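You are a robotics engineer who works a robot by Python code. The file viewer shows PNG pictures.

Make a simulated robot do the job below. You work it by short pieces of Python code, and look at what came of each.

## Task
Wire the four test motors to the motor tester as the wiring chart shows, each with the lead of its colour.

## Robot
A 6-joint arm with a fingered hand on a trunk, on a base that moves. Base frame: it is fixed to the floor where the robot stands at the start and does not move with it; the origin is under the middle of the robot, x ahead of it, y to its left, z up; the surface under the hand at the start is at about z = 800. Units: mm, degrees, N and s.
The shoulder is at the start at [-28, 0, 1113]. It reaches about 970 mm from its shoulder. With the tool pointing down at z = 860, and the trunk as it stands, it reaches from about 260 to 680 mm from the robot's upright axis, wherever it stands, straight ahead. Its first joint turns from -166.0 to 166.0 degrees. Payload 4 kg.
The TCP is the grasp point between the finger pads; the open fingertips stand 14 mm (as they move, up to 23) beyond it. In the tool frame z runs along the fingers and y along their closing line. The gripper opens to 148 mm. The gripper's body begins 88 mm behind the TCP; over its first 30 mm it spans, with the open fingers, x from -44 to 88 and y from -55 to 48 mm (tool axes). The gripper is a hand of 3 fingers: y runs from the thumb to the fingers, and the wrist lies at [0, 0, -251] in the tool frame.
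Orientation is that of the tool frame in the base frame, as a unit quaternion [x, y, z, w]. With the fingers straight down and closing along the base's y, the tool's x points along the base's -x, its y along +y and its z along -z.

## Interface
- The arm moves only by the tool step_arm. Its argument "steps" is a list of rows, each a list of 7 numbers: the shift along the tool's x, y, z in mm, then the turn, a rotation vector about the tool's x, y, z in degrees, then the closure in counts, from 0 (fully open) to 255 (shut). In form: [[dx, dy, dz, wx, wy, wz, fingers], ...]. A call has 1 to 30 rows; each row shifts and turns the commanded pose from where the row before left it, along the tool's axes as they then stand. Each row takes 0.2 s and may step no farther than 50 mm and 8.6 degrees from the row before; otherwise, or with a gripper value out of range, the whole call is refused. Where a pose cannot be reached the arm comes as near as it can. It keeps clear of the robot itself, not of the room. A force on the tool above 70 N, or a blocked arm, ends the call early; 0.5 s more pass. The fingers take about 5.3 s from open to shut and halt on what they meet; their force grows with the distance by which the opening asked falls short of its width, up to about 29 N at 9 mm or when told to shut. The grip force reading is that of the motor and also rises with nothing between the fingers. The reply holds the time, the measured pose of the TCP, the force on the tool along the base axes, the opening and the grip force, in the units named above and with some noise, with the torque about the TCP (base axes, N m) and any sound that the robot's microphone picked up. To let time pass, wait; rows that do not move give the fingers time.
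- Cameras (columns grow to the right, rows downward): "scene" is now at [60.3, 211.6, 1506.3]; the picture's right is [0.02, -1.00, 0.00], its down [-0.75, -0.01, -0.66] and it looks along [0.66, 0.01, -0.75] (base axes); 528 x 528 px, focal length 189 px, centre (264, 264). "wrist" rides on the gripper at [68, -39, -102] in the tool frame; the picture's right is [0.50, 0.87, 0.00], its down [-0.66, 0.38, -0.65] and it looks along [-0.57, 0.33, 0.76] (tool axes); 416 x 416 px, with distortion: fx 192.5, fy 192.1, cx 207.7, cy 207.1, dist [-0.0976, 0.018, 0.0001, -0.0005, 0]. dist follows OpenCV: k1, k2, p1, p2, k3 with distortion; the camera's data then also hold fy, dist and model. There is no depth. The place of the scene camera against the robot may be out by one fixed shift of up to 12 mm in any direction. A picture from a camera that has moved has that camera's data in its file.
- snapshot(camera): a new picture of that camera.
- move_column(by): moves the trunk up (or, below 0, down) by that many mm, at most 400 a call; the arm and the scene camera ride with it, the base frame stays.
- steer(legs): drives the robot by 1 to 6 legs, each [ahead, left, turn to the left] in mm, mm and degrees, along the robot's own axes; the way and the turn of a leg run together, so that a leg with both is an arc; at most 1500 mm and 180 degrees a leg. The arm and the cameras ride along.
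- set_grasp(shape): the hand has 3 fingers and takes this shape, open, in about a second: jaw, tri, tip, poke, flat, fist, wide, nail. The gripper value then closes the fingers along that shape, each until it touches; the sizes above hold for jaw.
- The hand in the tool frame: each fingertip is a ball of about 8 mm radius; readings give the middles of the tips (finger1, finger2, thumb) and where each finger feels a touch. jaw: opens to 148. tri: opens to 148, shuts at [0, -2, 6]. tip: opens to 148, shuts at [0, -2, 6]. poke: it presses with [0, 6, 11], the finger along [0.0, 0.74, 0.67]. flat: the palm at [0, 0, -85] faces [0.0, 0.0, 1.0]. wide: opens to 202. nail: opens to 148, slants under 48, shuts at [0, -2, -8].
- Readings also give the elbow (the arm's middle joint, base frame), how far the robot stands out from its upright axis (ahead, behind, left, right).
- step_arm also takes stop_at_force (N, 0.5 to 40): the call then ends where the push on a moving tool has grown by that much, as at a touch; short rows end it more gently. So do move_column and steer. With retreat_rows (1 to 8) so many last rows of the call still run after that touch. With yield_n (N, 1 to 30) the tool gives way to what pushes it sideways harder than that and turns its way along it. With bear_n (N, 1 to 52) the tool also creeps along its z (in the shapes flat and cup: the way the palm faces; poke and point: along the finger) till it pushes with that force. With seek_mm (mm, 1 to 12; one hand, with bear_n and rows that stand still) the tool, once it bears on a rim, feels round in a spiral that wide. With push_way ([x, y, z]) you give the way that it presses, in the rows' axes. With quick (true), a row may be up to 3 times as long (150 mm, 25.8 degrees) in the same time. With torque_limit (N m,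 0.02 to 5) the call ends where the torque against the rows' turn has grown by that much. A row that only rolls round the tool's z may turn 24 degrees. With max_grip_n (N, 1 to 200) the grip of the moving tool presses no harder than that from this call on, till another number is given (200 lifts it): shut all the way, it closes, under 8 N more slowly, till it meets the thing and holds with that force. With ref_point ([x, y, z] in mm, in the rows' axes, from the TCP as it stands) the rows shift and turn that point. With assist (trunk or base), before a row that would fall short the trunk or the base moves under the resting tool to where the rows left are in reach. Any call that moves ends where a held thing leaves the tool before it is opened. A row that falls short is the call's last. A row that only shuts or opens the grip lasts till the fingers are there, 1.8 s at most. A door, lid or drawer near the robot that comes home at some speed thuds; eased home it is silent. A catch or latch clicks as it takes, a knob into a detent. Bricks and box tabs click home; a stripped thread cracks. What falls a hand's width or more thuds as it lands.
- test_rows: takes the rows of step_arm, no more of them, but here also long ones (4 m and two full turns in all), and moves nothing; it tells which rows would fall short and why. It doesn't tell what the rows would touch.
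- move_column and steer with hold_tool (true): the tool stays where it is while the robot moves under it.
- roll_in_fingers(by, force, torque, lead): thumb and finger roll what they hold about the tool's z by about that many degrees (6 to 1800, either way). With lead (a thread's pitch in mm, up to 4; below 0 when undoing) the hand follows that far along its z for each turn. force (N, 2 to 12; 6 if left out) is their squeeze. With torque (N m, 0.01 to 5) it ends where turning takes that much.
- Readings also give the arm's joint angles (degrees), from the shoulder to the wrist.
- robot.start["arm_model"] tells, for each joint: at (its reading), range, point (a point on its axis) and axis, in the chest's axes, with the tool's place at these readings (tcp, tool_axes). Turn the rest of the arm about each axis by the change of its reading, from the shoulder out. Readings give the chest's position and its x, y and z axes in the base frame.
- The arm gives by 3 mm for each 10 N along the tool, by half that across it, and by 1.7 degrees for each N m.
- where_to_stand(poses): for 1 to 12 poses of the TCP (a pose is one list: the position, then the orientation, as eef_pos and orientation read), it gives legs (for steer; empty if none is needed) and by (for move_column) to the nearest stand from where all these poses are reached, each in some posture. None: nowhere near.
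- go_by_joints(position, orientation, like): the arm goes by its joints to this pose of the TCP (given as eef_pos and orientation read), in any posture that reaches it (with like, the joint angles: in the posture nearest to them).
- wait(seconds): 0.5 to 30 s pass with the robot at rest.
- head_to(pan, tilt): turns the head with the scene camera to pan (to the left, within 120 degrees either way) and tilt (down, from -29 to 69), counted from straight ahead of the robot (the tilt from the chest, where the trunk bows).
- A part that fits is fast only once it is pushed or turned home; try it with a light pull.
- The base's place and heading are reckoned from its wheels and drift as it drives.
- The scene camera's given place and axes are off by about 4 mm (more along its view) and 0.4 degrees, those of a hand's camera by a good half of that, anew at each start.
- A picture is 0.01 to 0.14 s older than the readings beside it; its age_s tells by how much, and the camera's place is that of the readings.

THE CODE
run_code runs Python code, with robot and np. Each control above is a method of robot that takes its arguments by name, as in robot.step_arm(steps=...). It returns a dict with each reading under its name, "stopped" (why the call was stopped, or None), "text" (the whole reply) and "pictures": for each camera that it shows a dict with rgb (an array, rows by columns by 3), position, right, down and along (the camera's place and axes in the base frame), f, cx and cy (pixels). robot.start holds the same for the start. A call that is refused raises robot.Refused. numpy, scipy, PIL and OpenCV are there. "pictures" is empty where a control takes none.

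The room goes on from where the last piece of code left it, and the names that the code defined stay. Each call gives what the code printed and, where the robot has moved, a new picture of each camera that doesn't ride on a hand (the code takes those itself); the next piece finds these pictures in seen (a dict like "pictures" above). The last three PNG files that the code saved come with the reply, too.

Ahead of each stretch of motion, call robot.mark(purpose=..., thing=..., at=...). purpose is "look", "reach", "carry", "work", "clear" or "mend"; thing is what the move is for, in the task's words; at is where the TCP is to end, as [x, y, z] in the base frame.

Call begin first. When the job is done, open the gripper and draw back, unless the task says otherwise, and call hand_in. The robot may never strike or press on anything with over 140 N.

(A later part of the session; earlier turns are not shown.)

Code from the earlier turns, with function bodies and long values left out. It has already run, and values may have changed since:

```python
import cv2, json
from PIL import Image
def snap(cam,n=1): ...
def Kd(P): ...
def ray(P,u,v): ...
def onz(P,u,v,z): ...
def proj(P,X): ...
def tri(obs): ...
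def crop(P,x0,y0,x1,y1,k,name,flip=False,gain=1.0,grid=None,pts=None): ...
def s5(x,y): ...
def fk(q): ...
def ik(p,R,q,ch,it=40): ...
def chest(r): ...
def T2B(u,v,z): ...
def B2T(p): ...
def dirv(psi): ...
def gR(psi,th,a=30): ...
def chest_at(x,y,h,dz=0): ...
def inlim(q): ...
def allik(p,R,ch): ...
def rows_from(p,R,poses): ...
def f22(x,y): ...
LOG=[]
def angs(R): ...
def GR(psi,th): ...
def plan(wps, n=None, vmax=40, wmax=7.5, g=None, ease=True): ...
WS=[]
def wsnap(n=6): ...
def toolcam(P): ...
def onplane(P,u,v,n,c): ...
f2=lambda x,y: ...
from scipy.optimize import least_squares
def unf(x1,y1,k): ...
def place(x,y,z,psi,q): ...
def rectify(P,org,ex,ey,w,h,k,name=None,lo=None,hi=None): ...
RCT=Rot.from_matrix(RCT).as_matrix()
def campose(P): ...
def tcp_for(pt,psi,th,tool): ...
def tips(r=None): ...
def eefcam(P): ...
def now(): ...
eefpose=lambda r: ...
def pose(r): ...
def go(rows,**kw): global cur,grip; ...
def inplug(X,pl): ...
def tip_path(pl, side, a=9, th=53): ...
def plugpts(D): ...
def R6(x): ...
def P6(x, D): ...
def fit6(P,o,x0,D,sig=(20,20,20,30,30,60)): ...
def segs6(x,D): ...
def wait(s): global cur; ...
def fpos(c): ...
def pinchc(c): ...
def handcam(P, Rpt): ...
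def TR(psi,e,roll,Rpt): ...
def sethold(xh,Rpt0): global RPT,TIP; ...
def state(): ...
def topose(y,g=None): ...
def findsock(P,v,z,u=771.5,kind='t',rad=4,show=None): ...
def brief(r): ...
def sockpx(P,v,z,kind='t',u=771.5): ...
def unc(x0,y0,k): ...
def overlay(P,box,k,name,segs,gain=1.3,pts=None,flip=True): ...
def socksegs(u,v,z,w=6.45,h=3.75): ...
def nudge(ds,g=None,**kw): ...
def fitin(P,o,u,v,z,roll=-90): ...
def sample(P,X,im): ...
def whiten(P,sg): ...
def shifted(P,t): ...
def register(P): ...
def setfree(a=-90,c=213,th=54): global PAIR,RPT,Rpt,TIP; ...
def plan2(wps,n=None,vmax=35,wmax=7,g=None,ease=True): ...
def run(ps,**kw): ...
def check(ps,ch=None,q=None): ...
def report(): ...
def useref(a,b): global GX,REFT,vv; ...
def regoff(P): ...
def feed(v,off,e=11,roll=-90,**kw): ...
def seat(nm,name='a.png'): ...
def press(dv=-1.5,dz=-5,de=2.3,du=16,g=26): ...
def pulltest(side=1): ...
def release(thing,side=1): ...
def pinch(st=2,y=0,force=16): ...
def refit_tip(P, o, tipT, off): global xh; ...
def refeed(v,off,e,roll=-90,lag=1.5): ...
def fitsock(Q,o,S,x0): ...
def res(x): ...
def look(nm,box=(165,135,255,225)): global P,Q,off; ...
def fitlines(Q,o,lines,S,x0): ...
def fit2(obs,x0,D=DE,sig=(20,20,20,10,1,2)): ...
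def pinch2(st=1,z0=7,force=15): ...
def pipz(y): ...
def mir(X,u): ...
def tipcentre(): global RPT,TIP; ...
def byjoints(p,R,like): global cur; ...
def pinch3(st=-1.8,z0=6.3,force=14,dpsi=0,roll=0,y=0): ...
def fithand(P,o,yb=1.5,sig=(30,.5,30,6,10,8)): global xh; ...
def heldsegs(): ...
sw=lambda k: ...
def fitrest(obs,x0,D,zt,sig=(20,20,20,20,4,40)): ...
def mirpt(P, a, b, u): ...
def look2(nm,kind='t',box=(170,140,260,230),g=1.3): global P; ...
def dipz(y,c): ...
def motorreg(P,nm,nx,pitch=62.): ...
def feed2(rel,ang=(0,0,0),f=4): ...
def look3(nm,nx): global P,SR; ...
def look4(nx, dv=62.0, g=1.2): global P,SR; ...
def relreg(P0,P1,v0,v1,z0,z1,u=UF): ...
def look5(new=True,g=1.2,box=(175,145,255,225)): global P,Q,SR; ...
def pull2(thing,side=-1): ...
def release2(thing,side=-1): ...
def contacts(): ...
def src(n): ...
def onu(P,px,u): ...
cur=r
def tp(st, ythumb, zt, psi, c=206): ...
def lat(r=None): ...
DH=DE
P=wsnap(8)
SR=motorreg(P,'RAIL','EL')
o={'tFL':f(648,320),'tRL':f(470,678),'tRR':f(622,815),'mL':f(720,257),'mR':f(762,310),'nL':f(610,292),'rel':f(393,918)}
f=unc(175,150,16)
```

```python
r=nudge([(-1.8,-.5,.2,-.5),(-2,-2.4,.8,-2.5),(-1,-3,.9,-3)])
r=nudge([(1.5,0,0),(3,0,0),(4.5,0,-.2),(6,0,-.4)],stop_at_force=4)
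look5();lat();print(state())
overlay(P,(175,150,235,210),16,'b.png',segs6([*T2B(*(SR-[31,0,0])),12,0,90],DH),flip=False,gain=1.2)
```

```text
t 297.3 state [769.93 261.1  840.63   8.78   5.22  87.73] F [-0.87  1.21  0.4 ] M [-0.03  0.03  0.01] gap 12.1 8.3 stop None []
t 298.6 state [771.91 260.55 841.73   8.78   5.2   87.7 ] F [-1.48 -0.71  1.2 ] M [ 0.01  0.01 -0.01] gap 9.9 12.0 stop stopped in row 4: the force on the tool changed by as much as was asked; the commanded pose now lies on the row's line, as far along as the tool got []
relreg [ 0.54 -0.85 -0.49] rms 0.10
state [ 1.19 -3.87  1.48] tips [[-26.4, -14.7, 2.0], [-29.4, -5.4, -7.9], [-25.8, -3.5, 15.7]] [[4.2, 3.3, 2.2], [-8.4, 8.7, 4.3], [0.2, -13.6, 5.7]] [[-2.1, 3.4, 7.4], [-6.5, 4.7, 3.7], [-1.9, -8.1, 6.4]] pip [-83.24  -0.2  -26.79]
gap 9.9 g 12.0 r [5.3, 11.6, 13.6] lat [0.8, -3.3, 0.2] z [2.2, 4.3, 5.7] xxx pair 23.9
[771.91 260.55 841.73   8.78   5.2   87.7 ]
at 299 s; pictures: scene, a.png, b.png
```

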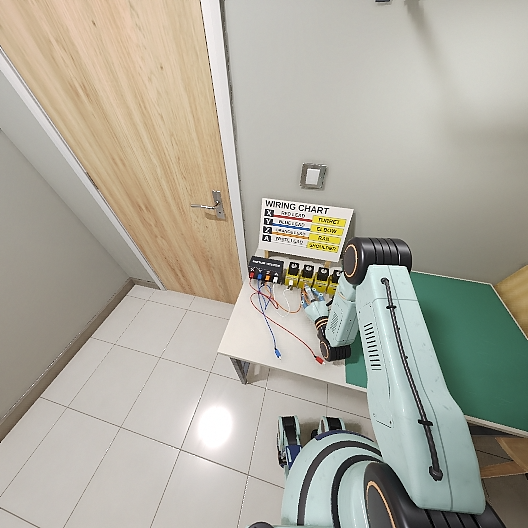

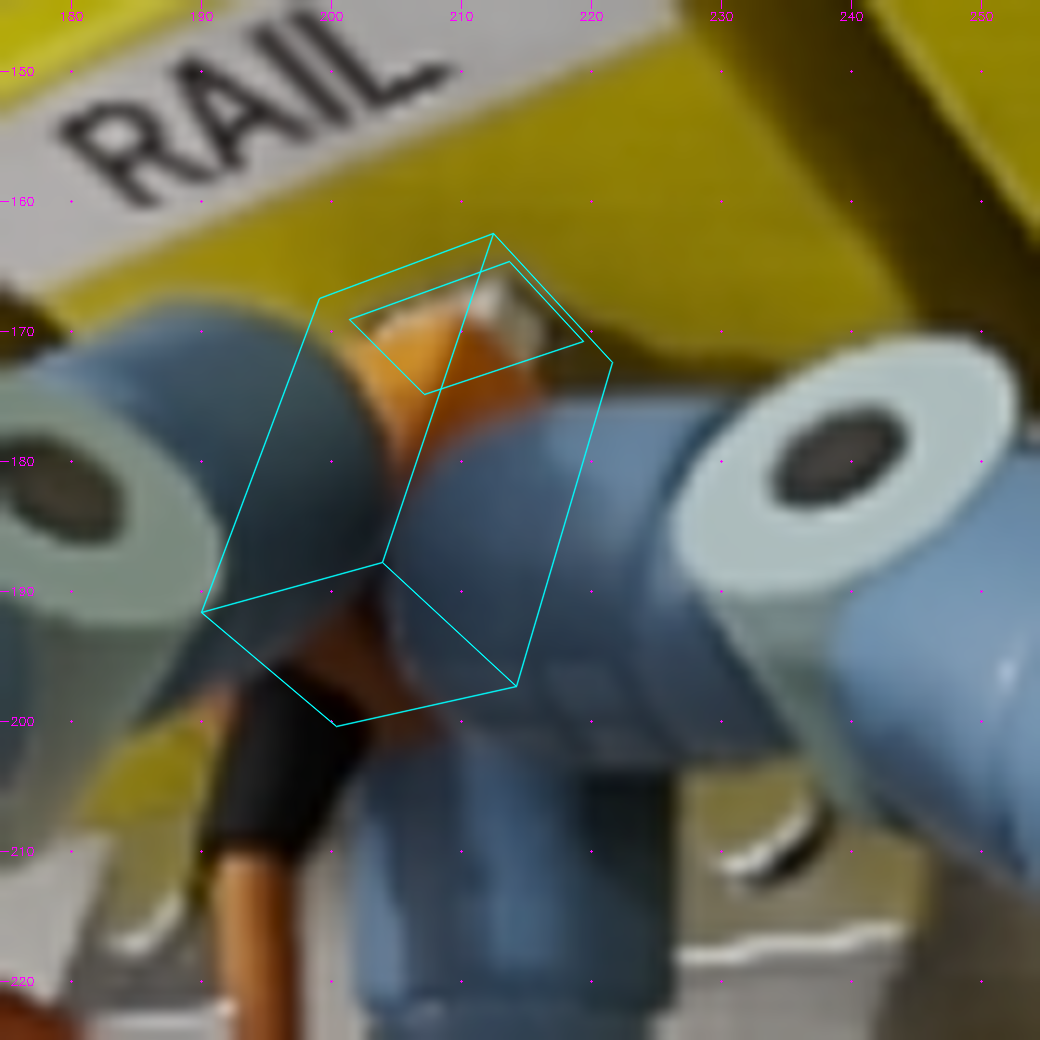

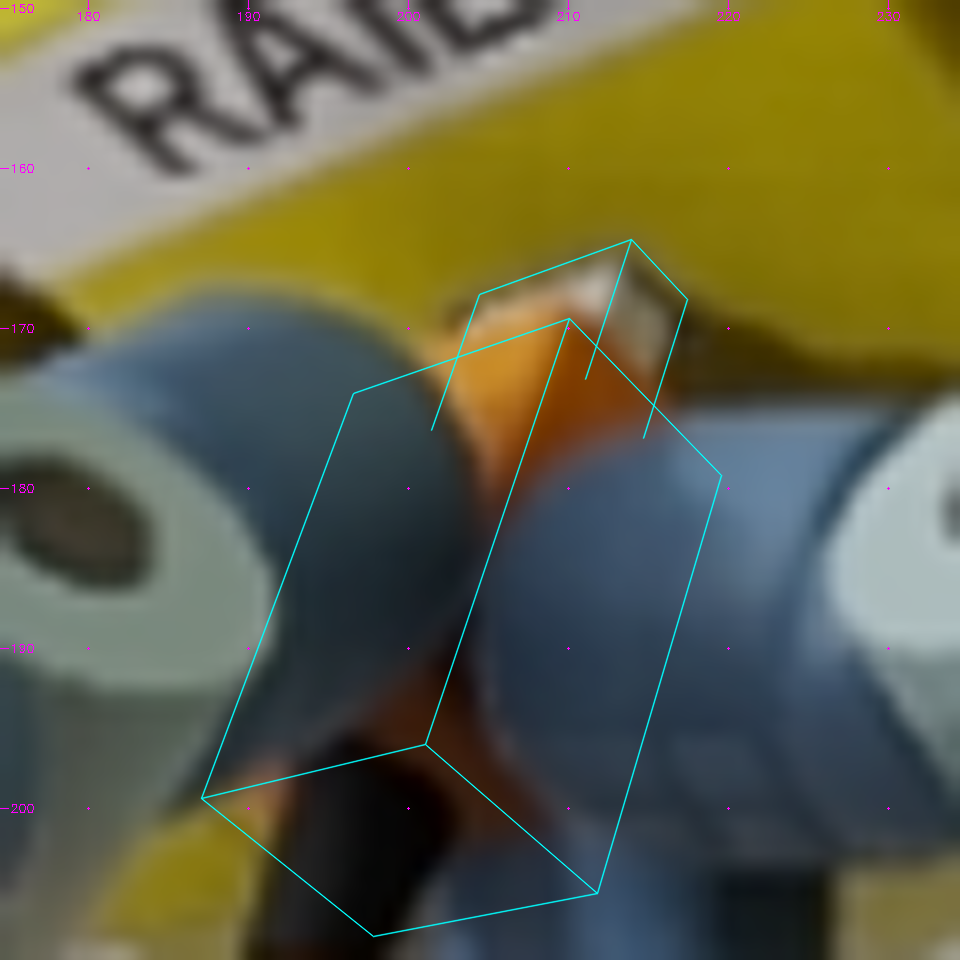

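```python
idx=[i for i,W in enumerate(WS) if 93<W['r']['time_s']<100 or 127<W['r']['time_s']<150 or 171<W['r']['time_s']<178]
print([(i,WS[i]['r']['time_s']) for i in idx])
ims=[]
for i in idx[:20]:
    a=cv2.resize(WS[i]['rgb'][165:245,170:250],None,fx=3,fy=3,interpolation=cv2.INTER_CUBIC)[::-1,::-1].copy();cv2.putText(a,str(WS[i]['r']['time_s']),(5,15),0,.5,(0,255,0),1);ims.append(a)
while len(ims)%5: ims.append(ims[0]*0)
Image.fromarray(np.vstack([np.hstack(ims[i:i+5]) for i in range(0,len(ims),5)])).save('a.png')
```

```text
[(42, 93.8), (43, 96.7), (53, 127.7), (54, 129.6), (55, 129.6), (56, 129.6), (57, 131.0), (58, 132.7), (59, 134.2), (60, 135.7), (61, 137.4), (62, 140.1), (63, 141.9), (64, 144.7), (65, 145.8), (66, 147.1), (67, 149.2), (75, 171.5), (76, 173.4), (77, 176.4)]
at 299 s; pictures: a.png
```

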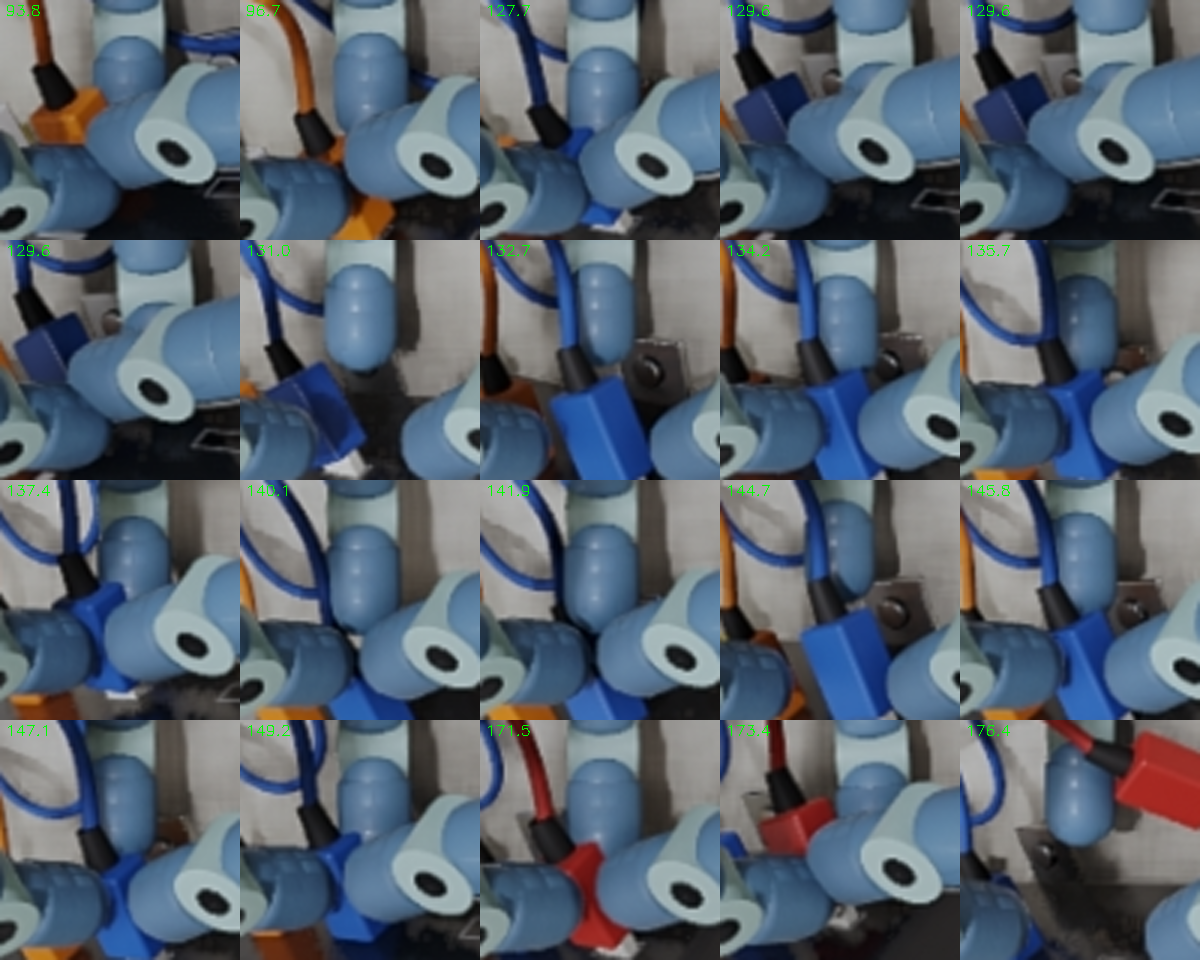

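```python
for i in list(range(41,51))+list(range(60,73))+list(range(99,106)):
    r=LOG[i];p,R=pose(r)
    print(i,r['time_s'],'gap',r['finger_gap'],'g',r['finger_force'],'F',B2T(r.get('mean force') or r['force']).round(),'tips',[B2T(t).round(1).tolist() for t in tips(r)],'touch',[B2T(p+R@t).round(1).tolist() if t else None for t in r.get('touch') or []],(r['stopped'] or '')[:40])
```

```text
41 92.7 gap 16.5 g 25.4 F [-19.   4.   1.] tips [[762.6, 437.4, 854.3], [755.2, 436.3, 832.3], [757.3, 442.5, 843.8]] touch [[762.4, 435.1, 848.2], [755.2, 436.0, 837.2], [758.7, 437.5, 845.9]] 
42 93.8 gap 15.8 g 28.7 F [-27.   0.   3.] tips [[762.1, 436.9, 854.1], [756.5, 436.9, 833.8], [757.4, 442.1, 845.6]] touch [[765.7, 435.4, 851.2], [756.8, 437.5, 838.9], [758.3, 437.4, 847.0]] 
43 94.7 gap 15.6 g 28.8 F [-2.  2.  3.] tips [[761.2, 437.2, 854.1], [754.7, 436.9, 833.1], [756.2, 443.3, 844.2]] touch [[761.7, 435.2, 848.9], [757.1, 437.4, 837.8], [757.7, 438.9, 846.1]] 
44 95.6 gap 21.1 g 0.1 F [-2.  2.  1.] tips [[760.7, 434.2, 856.0], [753.3, 434.1, 828.7], [758.5, 443.2, 843.0]] touch [[765.5, 434.7, 851.2], None, None] 
45 96.7 gap 21.5 g 0.1 F [-0. -0.  1.] tips [[748.6, 433.9, 856.5], [742.3, 434.6, 829.2], [746.9, 443.5, 841.5]] touch [[747.6, 434.4, 848.0], None, None] 
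46 97.6 gap 21.0 g 0.0 F [ 1.  1. -0.] tips [[747.3, 434.1, 857.0], [741.7, 434.1, 829.6], [746.3, 443.7, 842.8]] touch [None, None, [745.4, 436.5, 842.8]] 
47 98.9 gap 14.8 g 25.9 F [-0. -0.  0.] tips [[747.6, 431.9, 853.5], [743.2, 433.5, 832.0], [747.7, 442.3, 841.7]] touch [[749.3, 430.5, 848.5], [745.1, 433.2, 835.7], [747.8, 437.9, 842.5]] 
48 100.4 gap 15.1 g 25.8 F [-17.   1.   2.] tips [[753.6, 434.9, 854.7], [749.3, 435.2, 833.8], [749.8, 442.4, 845.8]] touch [[755.9, 431.9, 850.0], [748.9, 436.0, 838.6], [750.7, 437.1, 846.1]] 
49 101.3 gap 15.2 g 29.0 F [-19.   3.   4.] tips [[756.2, 433.7, 854.2], [752.0, 435.5, 834.1], [751.5, 441.6, 845.1]] touch [[757.7, 431.2, 850.1], [751.8, 435.1, 837.5], [754.9, 436.7, 843.5]] 
50 102.5 gap 14.1 g 29.3 F [3. 0. 2.] tips [[754.6, 435.0, 854.1], [749.3, 435.8, 832.7], [750.6, 441.7, 844.0]] touch [[755.4, 432.5, 849.1], [750.0, 435.9, 837.9], [751.7, 436.7, 842.3]] 
60 127.7 gap 2.8 g 18.0 F [-5.  0.  1.] tips [[748.0, 467.9, 856.6], [744.3, 468.5, 834.4], [749.2, 476.0, 844.5]] touch [[746.6, 468.0, 851.2], [744.3, 468.4, 839.5], [748.6, 472.0, 845.6]] 
61 129.6 gap 2.6 g 4.7 F [-18.   8.   3.] tips [[761.4, 471.3, 852.1], [761.7, 482.4, 833.6], [754.8, 474.3, 844.2]] touch [[766.5, 471.6, 849.1], None, None] 
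62 131.0 gap 23.4 g 0.0 F [ 0. -1. -1.] tips [[749.1, 469.9, 859.0], [740.6, 470.9, 826.4], [759.5, 497.1, 840.1]] touch [] 
63 132.7 gap 26.1 g 0.1 F [ 1. -0.  1.] tips [[748.8, 450.0, 858.4], [738.2, 448.6, 822.6], [756.2, 480.0, 835.1]] touch [] 
64 134.2 gap 19.2 g 10.0 F [-1.  0. -0.] tips [[748.8, 455.9, 851.1], [742.5, 453.8, 827.8], [753.9, 473.0, 835.9]] touch [[750.4, 455.6, 844.4], [745.5, 454.2, 832.8], [755.4, 467.2, 836.5]] 
65 135.7 gap 18.5 g 11.7 F [-1. -1. -0.] tips [[747.1, 466.5, 853.0], [739.1, 466.6, 830.5], [754.0, 481.7, 839.2]] touch [[747.5, 466.7, 847.2], [741.9, 467.6, 834.8], [753.6, 474.9, 839.0]] 
66 137.4 gap 18.6 g 23.8 F [-16.   2.   1.] tips [[751.5, 465.7, 853.5], [747.5, 471.4, 832.5], [753.5, 479.1, 843.2]] touch [[752.0, 463.6, 849.0], [748.8, 471.4, 837.9], [755.8, 474.6, 840.7]] 
67 140.1 gap 12.4 g 4.5 F [-1. -1.  1.] tips [[737.1, 469.0, 852.8], [733.2, 469.9, 834.3], [742.1, 480.0, 841.5]] touch [[741.7, 464.0, 848.3], [734.9, 468.1, 839.6], None] 
68 141.9 gap 12.3 g 5.0 F [-5. -1.  0.] tips [[741.8, 465.7, 849.1], [737.0, 466.5, 829.9], [745.9, 477.0, 837.7]] touch [[743.2, 465.5, 842.4], [740.5, 464.1, 831.9], None] stopped in row 5: the held thing left th
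69 144.7 gap 27.1 g 0.0 F [ 0. -0.  0.] tips [[747.9, 452.7, 858.8], [736.2, 451.7, 823.2], [758.8, 479.0, 836.3]] touch [] 
70 145.8 gap 21.7 g 5.0 F [-1.  0. -0.] tips [[746.1, 458.1, 852.1], [738.7, 456.4, 828.9], [753.9, 475.3, 837.8]] touch [[745.1, 458.4, 845.6], [742.4, 457.3, 833.2], [754.5, 469.0, 837.9]] 
71 147.1 gap 17.8 g 13.2 F [-4. -1. -1.] tips [[744.0, 465.9, 855.0], [737.4, 465.0, 832.0], [750.8, 480.1, 842.1]] touch [[742.8, 466.7, 849.7], [741.4, 464.3, 837.7], [750.6, 474.3, 842.3]] 
72 149.2 gap 18.1 g 29.3 F [-17.   5.   1.] tips [[752.5, 464.1, 853.3], [751.6, 469.7, 831.3], [757.1, 478.0, 842.9]] touch [[753.3, 461.0, 847.1], [751.7, 469.0, 834.9], [761.0, 472.9, 837.9]] 
99 208.3 gap 2.7 g 29.1 F [-11.   8.   5.] tips [[738.1, 512.9, 843.3], [760.4, 510.4, 859.7], [760.7, 514.8, 847.9]] touch [[744.6, 509.7, 843.1], None, [764.4, 511.4, 846.8]] 
100 210.0 gap 52.4 g 0.1 F [-0. -0. -0.] tips [[756.3, 507.8, 882.1], [740.7, 488.5, 857.3], [737.2, 546.2, 839.2]] touch [] 
101 212.3 gap 2.8 g 0.1 F [-1.  0. -1.] tips [[739.7, 504.7, 862.5], [733.6, 495.3, 850.2], [734.4, 512.2, 849.1]] touch [] 
102 214.3 gap 3.5 g 0.0 F [-20.  -2.   2.] tips [[745.7, 503.1, 864.0], [738.9, 495.8, 851.4], [740.4, 510.6, 850.6]] touch [None, [747.8, 498.2, 847.6], [747.0, 509.1, 845.2]] 
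103 215.6 gap 3.8 g 0.0 F [-28.  -2.   5.] tips [[745.8, 503.3, 863.6], [740.3, 495.8, 851.8], [740.5, 510.8, 850.2]] touch [None, [747.1, 497.5, 849.1], [747.0, 510.0, 845.0]] 
104 217.1 gap 23.8 g 0.1 F [1. 0. 0.] tips [[741.5, 501.7, 894.8], [730.6, 485.2, 867.1], [731.0, 518.8, 865.9]] touch [] 
105 220.6 gap 26.9 g 0.1 F [-0. -1.  1.] tips [[722.8, 87.9, 852.1], [703.2, 100.4, 822.1], [737.1, 114.3, 828.4]] touch []
at 299 s; pictures: none, as the robot has not moved
```

```python
crop(WS[57],195,150,255,225,12,'a.png',gain=1.8,flip=True,grid=10)
crop(WS[58],170,135,240,215,12,'b.png',gain=1.8,flip=True,grid=10)
crop(WS[64],170,135,240,215,12,'c.png',gain=1.8,flip=True,grid=10)
```

```text
at 299 s; pictures: a.png, b.png, c.png
```

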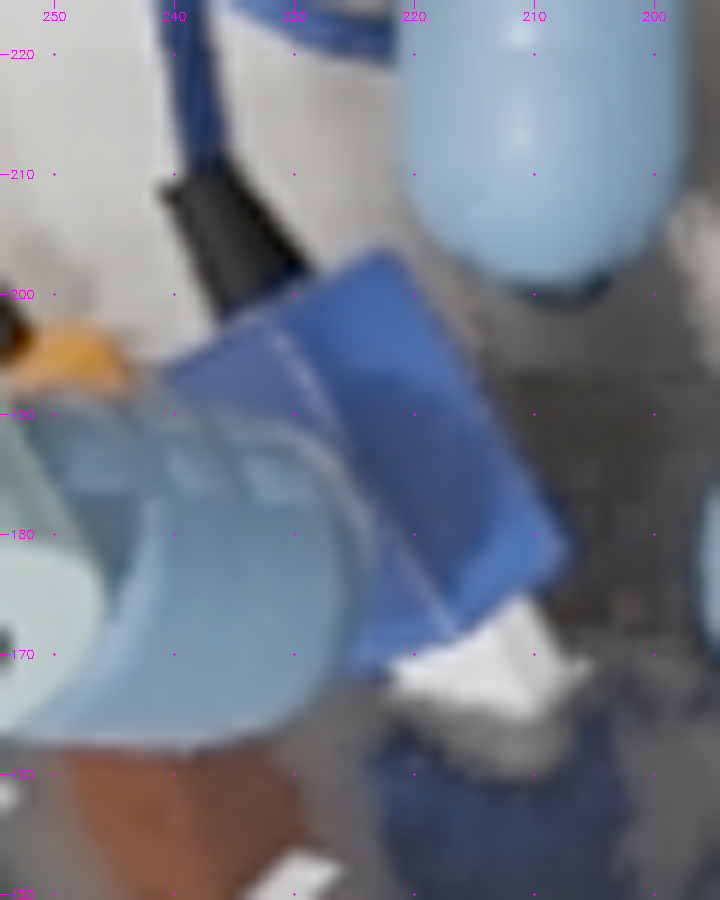

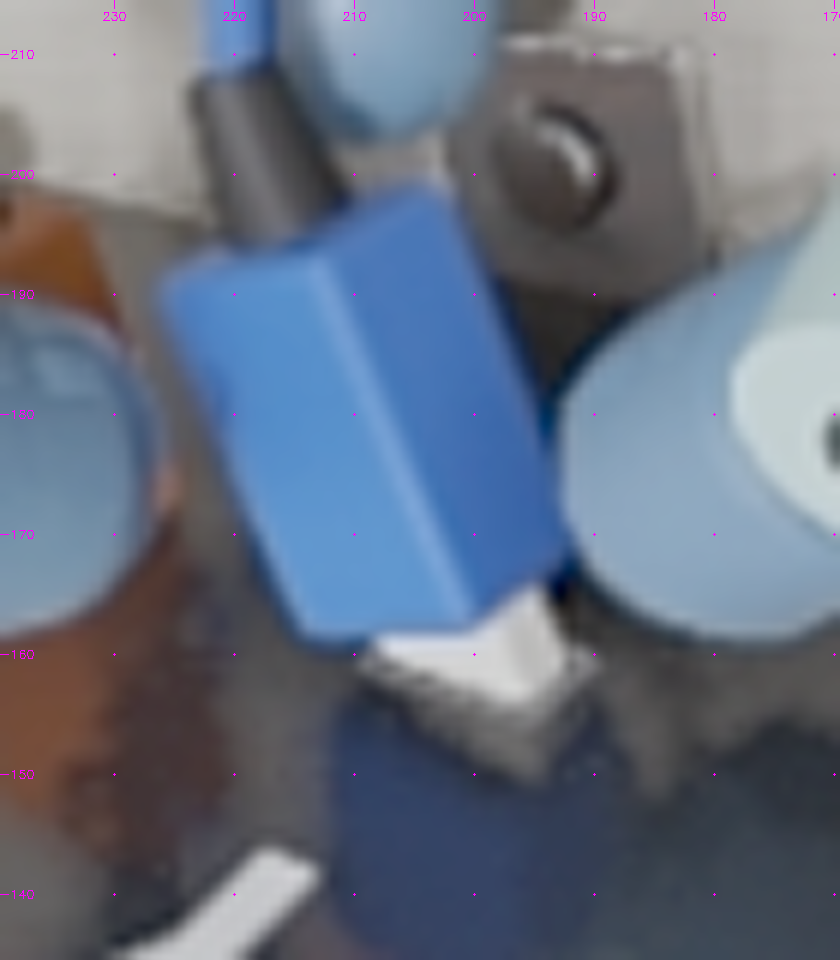

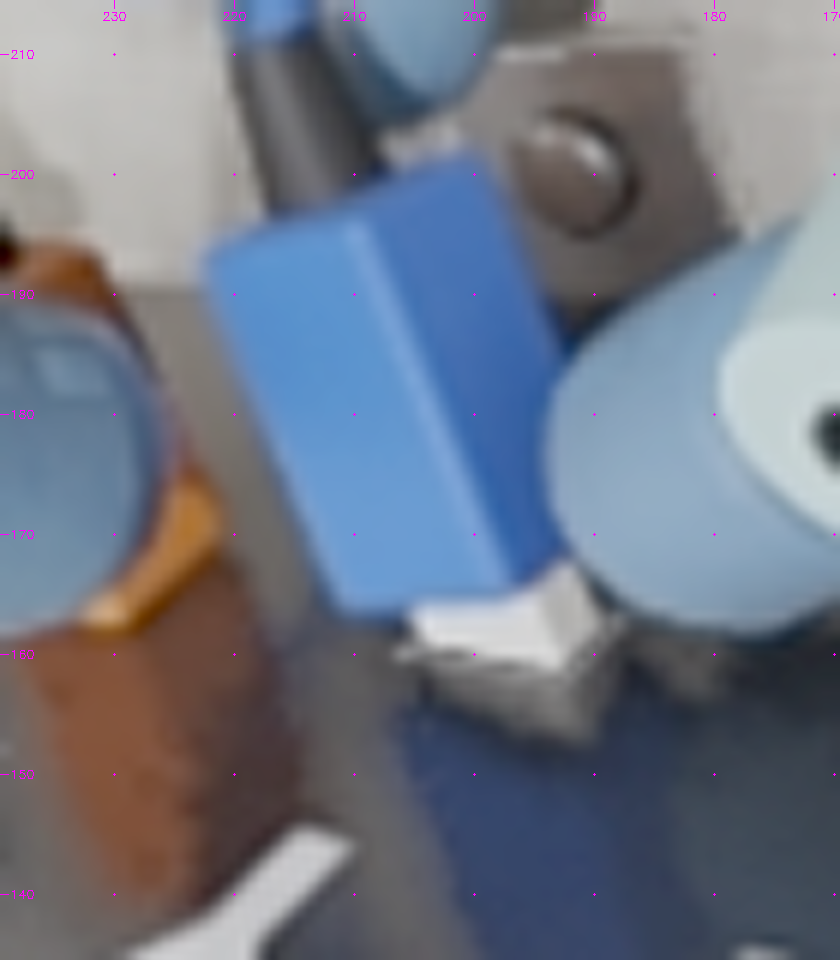

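```python
tipcentre()
r=nudge([(1,0,-1.5),(2.5,0,-3),(3.8,0,-3.3),(3.8,0,-3.3)])
look5();lat();print(state())
overlay(P,(175,150,235,210),16,'b.png',segs6([*T2B(*(SR-[31,0,0])),12,0,90],DH),flip=False,gain=1.2)
```

```text
t 299.5 state [745.14 257.6  840.8   -0.23   9.83  92.98] F [-8.43 -1.17  2.  ] M [ 0.04 -0.11  0.06] gap 10.1 12.3 stop None []
relreg [-0.57  0.89  0.38] rms 0.10
state [-26.68  -5.08   1.42] tips [[-25.5, -15.3, -0.5], [-27.8, -7.0, -9.5], [-26.1, -5.6, 11.6]] [[4.2, 3.3, 2.2], [-7.0, 8.3, 4.4], [0.3, -11.6, 4.2]] [[-1.7, 2.4, 7.5], [-5.9, 3.8, 3.3], [-2.2, -7.6, 5.9]] pip [-82.31  -0.82 -29.3 ]
gap 10.1 g 12.3 r [5.3, 10.2, 11.6] lat [0.8, -3.7, 0.3] z [2.2, 4.4, 4.2] xxx pair 21.2
[745.14 257.6  840.8   -0.23   9.83  92.98]
at 300 s; pictures: scene, a.png, b.png
```

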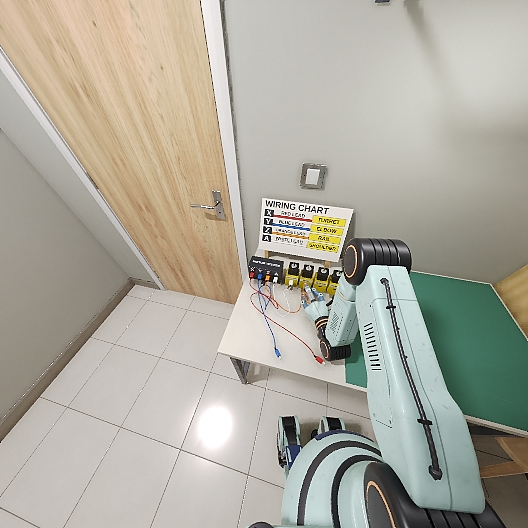

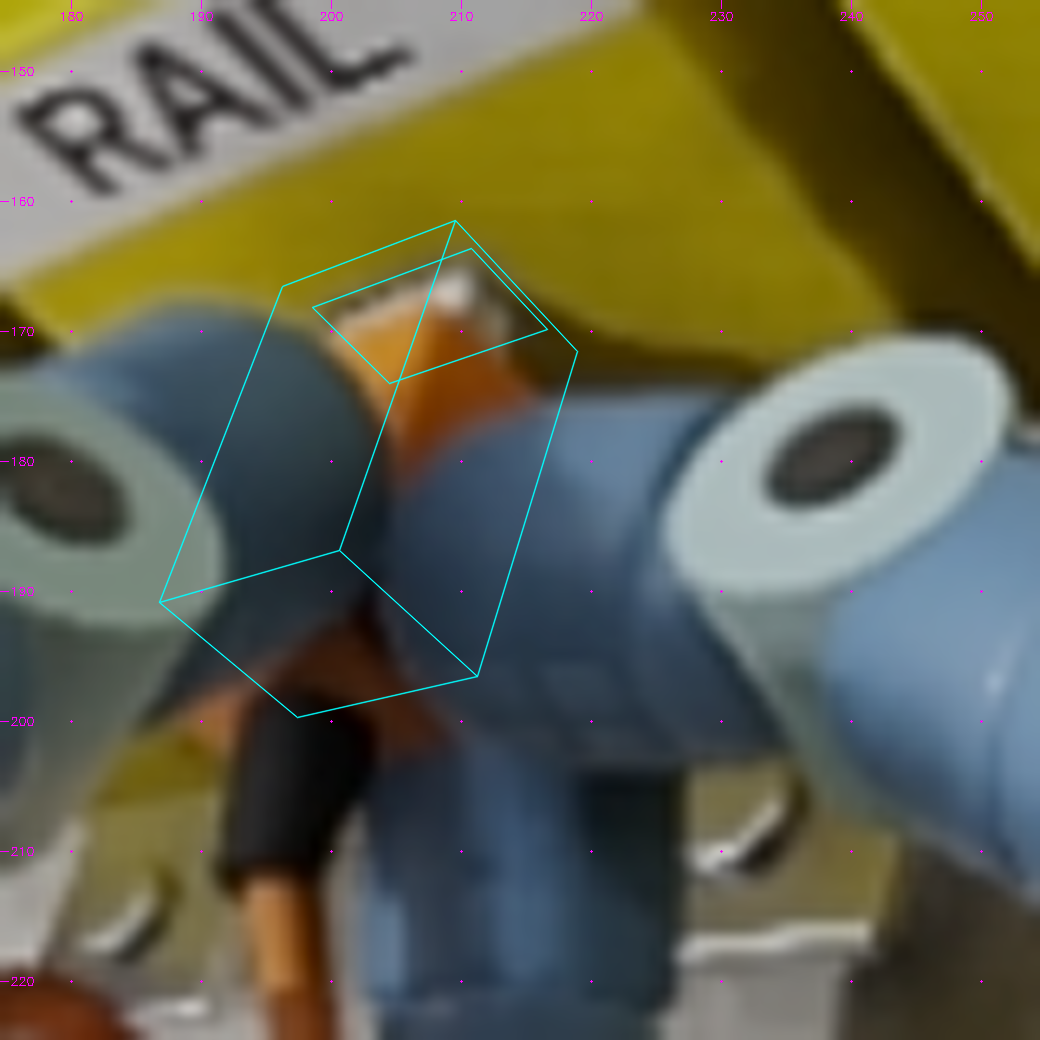

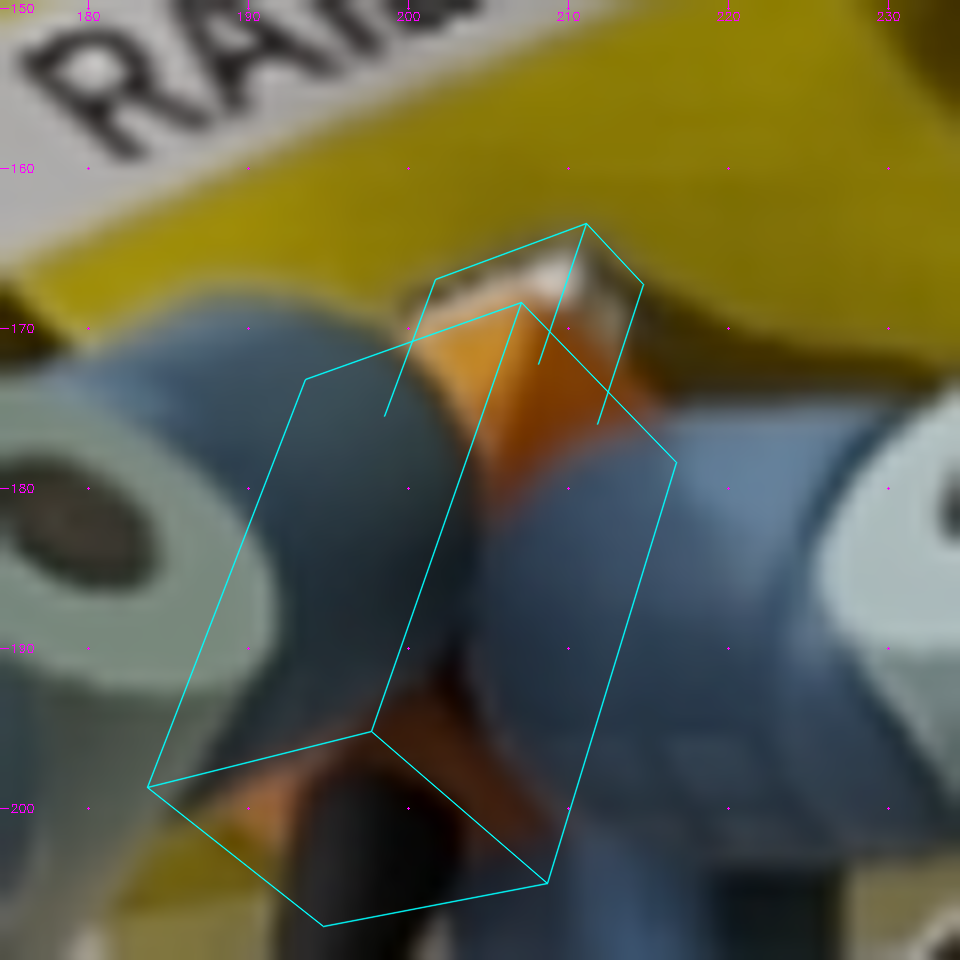

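```python
setfree(30,238);s=state();SM=np.array([771.25,263.7,839.9]);print(s[:3]-SM,s[3:])
tg=SM+[-34.2,0,-.3];d=tg-s[:3];print(d)
ps=[topose(s+np.r_[q,0,0,0],g) for q,g in [((-1.5,0,0),255),((-2,0,0),222),((-2.3,0,0),222),((d[0]*.55-1,d[1]*.5,d[2]*.5),222),((d[0]-2,d[1],d[2]),222),((d[0]-2.6,d[1],d[2]),222)]]
check(ps);r=run(ps)
look5();lat();print(state()[:3]-SM)
overlay(P,(175,150,235,210),16,'b.png',segs6([*T2B(*(SR-[31,0,0])),12,0,90],DH),flip=False,gain=1.2)
```

```text
[-26.05  -4.23   0.98] [-0.23  9.83 92.98]
[-8.15  4.23 -1.28]
n 6 qmin [   2.   61.  128.  -15. -102.  154.] qmax [   3.   62.  129.  -14. -100.  154.] dq 1.0 step 5.2 0.00
t 301.4 state [736.89 265.24 840.29  -0.38  10.04  93.19] F [ 2.45 -0.01  6.2 ] M [0.09 0.25 0.01] gap 18.9 0.1 stop None []
relreg [1.7  0.03 0.32] rms 0.11
state [-32.67   1.69   0.86] tips [[-23.1, -20.3, -2.1], [-36.2, 6.2, -12.5], [-30.7, 2.4, 15.6]] [[15.6, 8.3, 6.0], [-15.7, 7.2, 5.8], [0.0, -17.0, 6.3]] [None, [-44.8, 32.5, -39.1], None] pip [-88.43   4.4  -29.78]
gap 18.9 g 0.1 r [17.7, 17.2, 17.0] lat [-0.6, 1.6, 0.0] z [6.0, 5.8, 6.3] -x- pair 28.9
[-34.36   1.54   0.39]
at 301 s; pictures: scene, a.png, b.png
```

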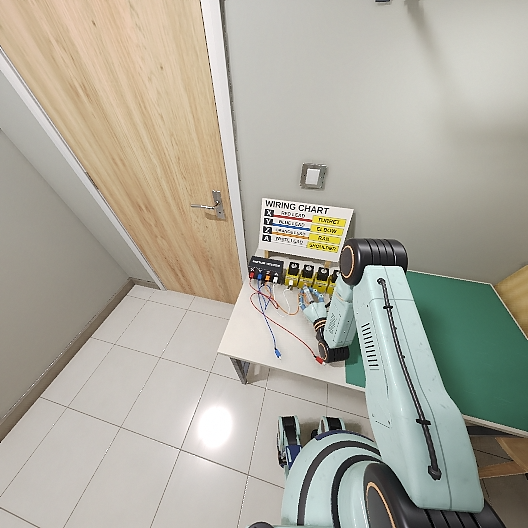

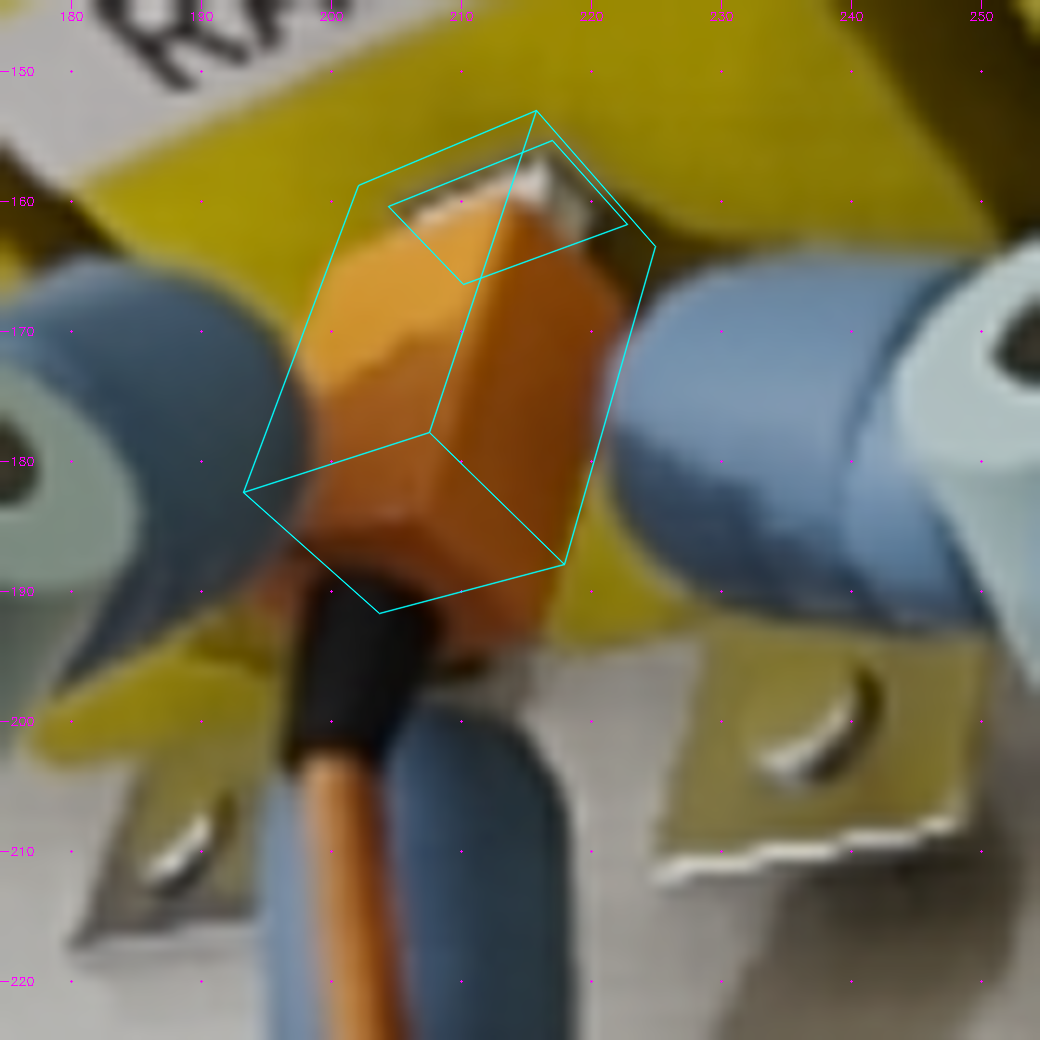

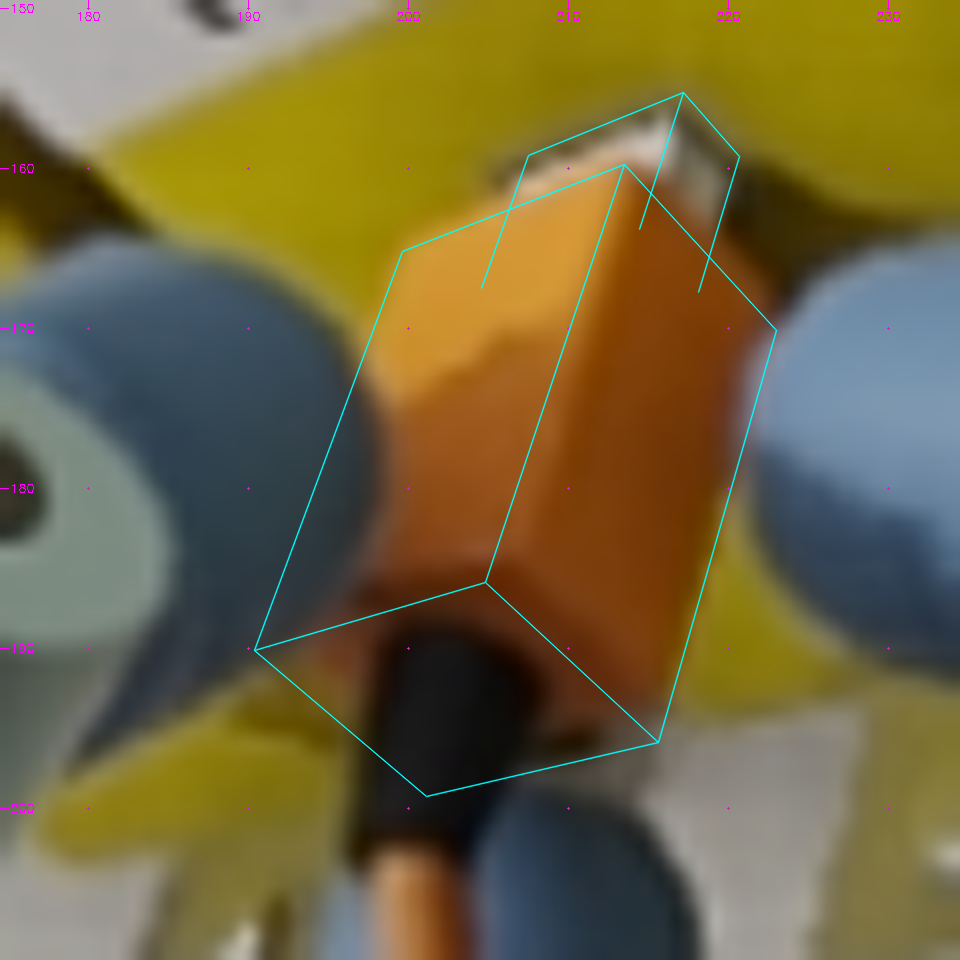

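```python
f=unc(175,150,16)
o={'tFL':f(628,165),'bFL':f(400,235),'tRL':f(515,553),'tRR':f(675,715),'bRL':f(292,625),'rel':f(418,862)}
def fitin(P,o,S,RL,dep=2.):
    def res(x):
        M=P6(x,DH);t=B2T(x[:3]+R6(x)@[33,0,0])-S
        return np.r_[np.concatenate([proj(P,M[k])[0]-v for k,v in o.items()])/.5,(t-[dep,0,0])/[.7,.4,.3],(x[3:]-[12,0,RL])/[15,8,5]]
    s=least_squares(res,np.r_[T2B(*(S-[31,0,0])),12,0,RL]);x=s.x
    print('rear',B2T(x[:3])-S,'tip',B2T(x[:3]+R6(x)@[33,0,0])-S,x[3:],'maxres',np.abs(s.fun[:-6]).max()*.5);return x
x=fitin(P,o,SR,90)
p,R=pose(cur);b=R@(RCT[:,0]*1.5-RCT[:,1]*.5)
print('tips rel rear',[B2T(t+b-x[:3]).round(1) for t in tips()],'closed',[B2T(p+R@t+b-x[:3]).round(1) for t in fpos(238)])
overlay(P,(175,150,235,210),16,'b.png',segs6(x,DH),flip=False,gain=1.2)
```

```text
rear [-30.47  -1.39   0.35] tip [2.49 0.23 0.01] [14.81  0.58 91.54] maxres 1.2882250208855623
tips rel rear [array([  8.2, -20.1,  -3.1]), array([ -5. ,   6.4, -13.5]), array([ 0.6,  2.6, 14.6])] closed [array([  5.9, -15.9,  -3. ]), array([ -3.3,   2.8, -11.1]), array([ 0.6,  0.9, 10.8])]
at 301 s; pictures: b.png
```

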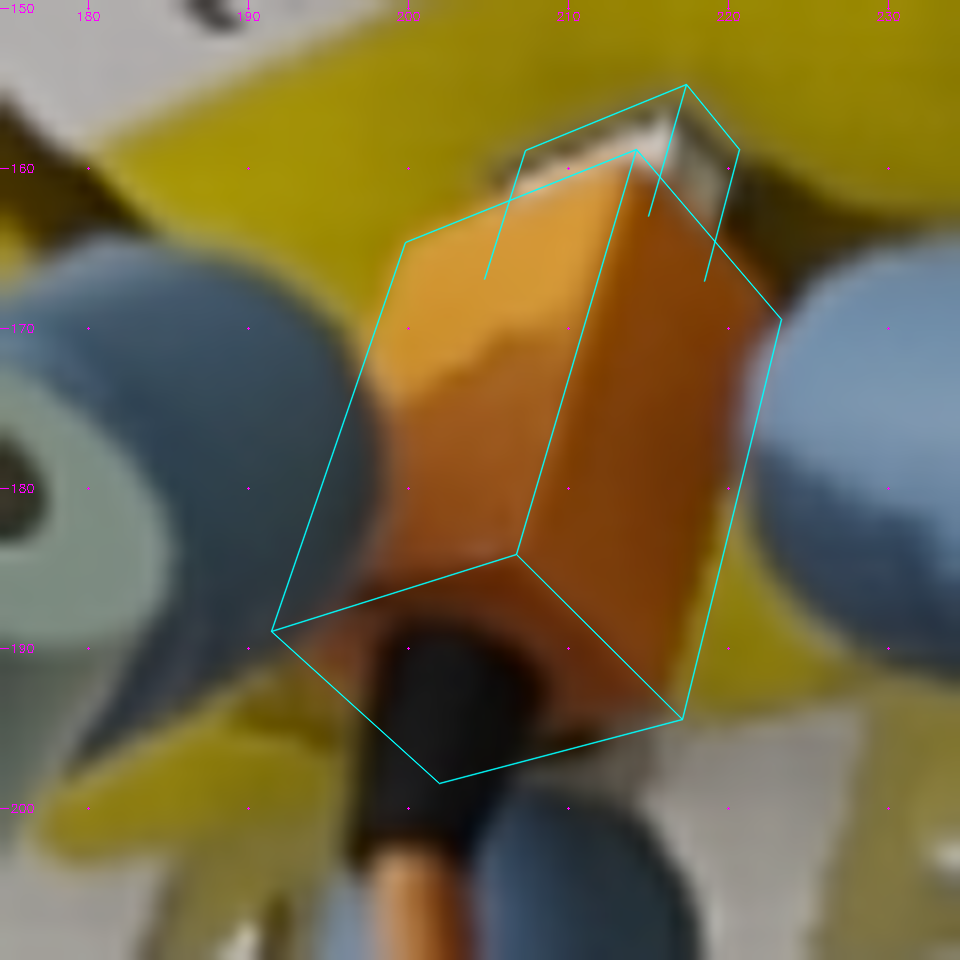

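```python
s=state()
ps=[topose(s+np.r_[q],g) for q,g in [((-.8,0,1.5,0,1,0),222),((-1,0,1.8,0,1,0),222),((-1,0,1.6,0,.5,0),230),((-1,0,1.3,0,0,0),255),((-1,0,1.3,0,0,0),255)]]
r=run(ps,max_grip_n=12)
look5();lat();print(state()[:3]-SM)
overlay(P,(175,150,235,210),16,'b.png',segs6([*T2B(*(SR-[31,0,0])),12,0,90],DH),flip=False,gain=1.2)
```

```text
t 302.9 state [735.16 266.05 840.53  -0.11  10.2   93.01] F [-2.92 -1.22  1.2 ] M [ 0.01 -0.03 -0.03] gap 16.2 5.4 stop None []
relreg [ 0.2  -0.81 -0.27] rms 0.09
state [-35.89   1.67   0.5 ] tips [[-31.1, -15.0, -1.0], [-38.8, 1.7, -8.5], [-35.5, -1.4, 8.9]] [[9.7, 4.7, 3.6], [-10.1, 4.9, 4.2], [0.2, -9.8, 4.0]] [[5.5, 2.8, 5.9], [-6.4, 0.7, 3.1], [0.9, -7.4, 7.9]] pip [-91.78   4.   -29.95]
gap 16.2 g 5.4 r [10.8, 11.2, 9.8] lat [-0.8, 0.8, 0.2] z [3.6, 4.2, 4.0] xxx pair 18.0
[-36.09   2.35   0.63]
at 303 s; pictures: scene, a.png, b.png
```

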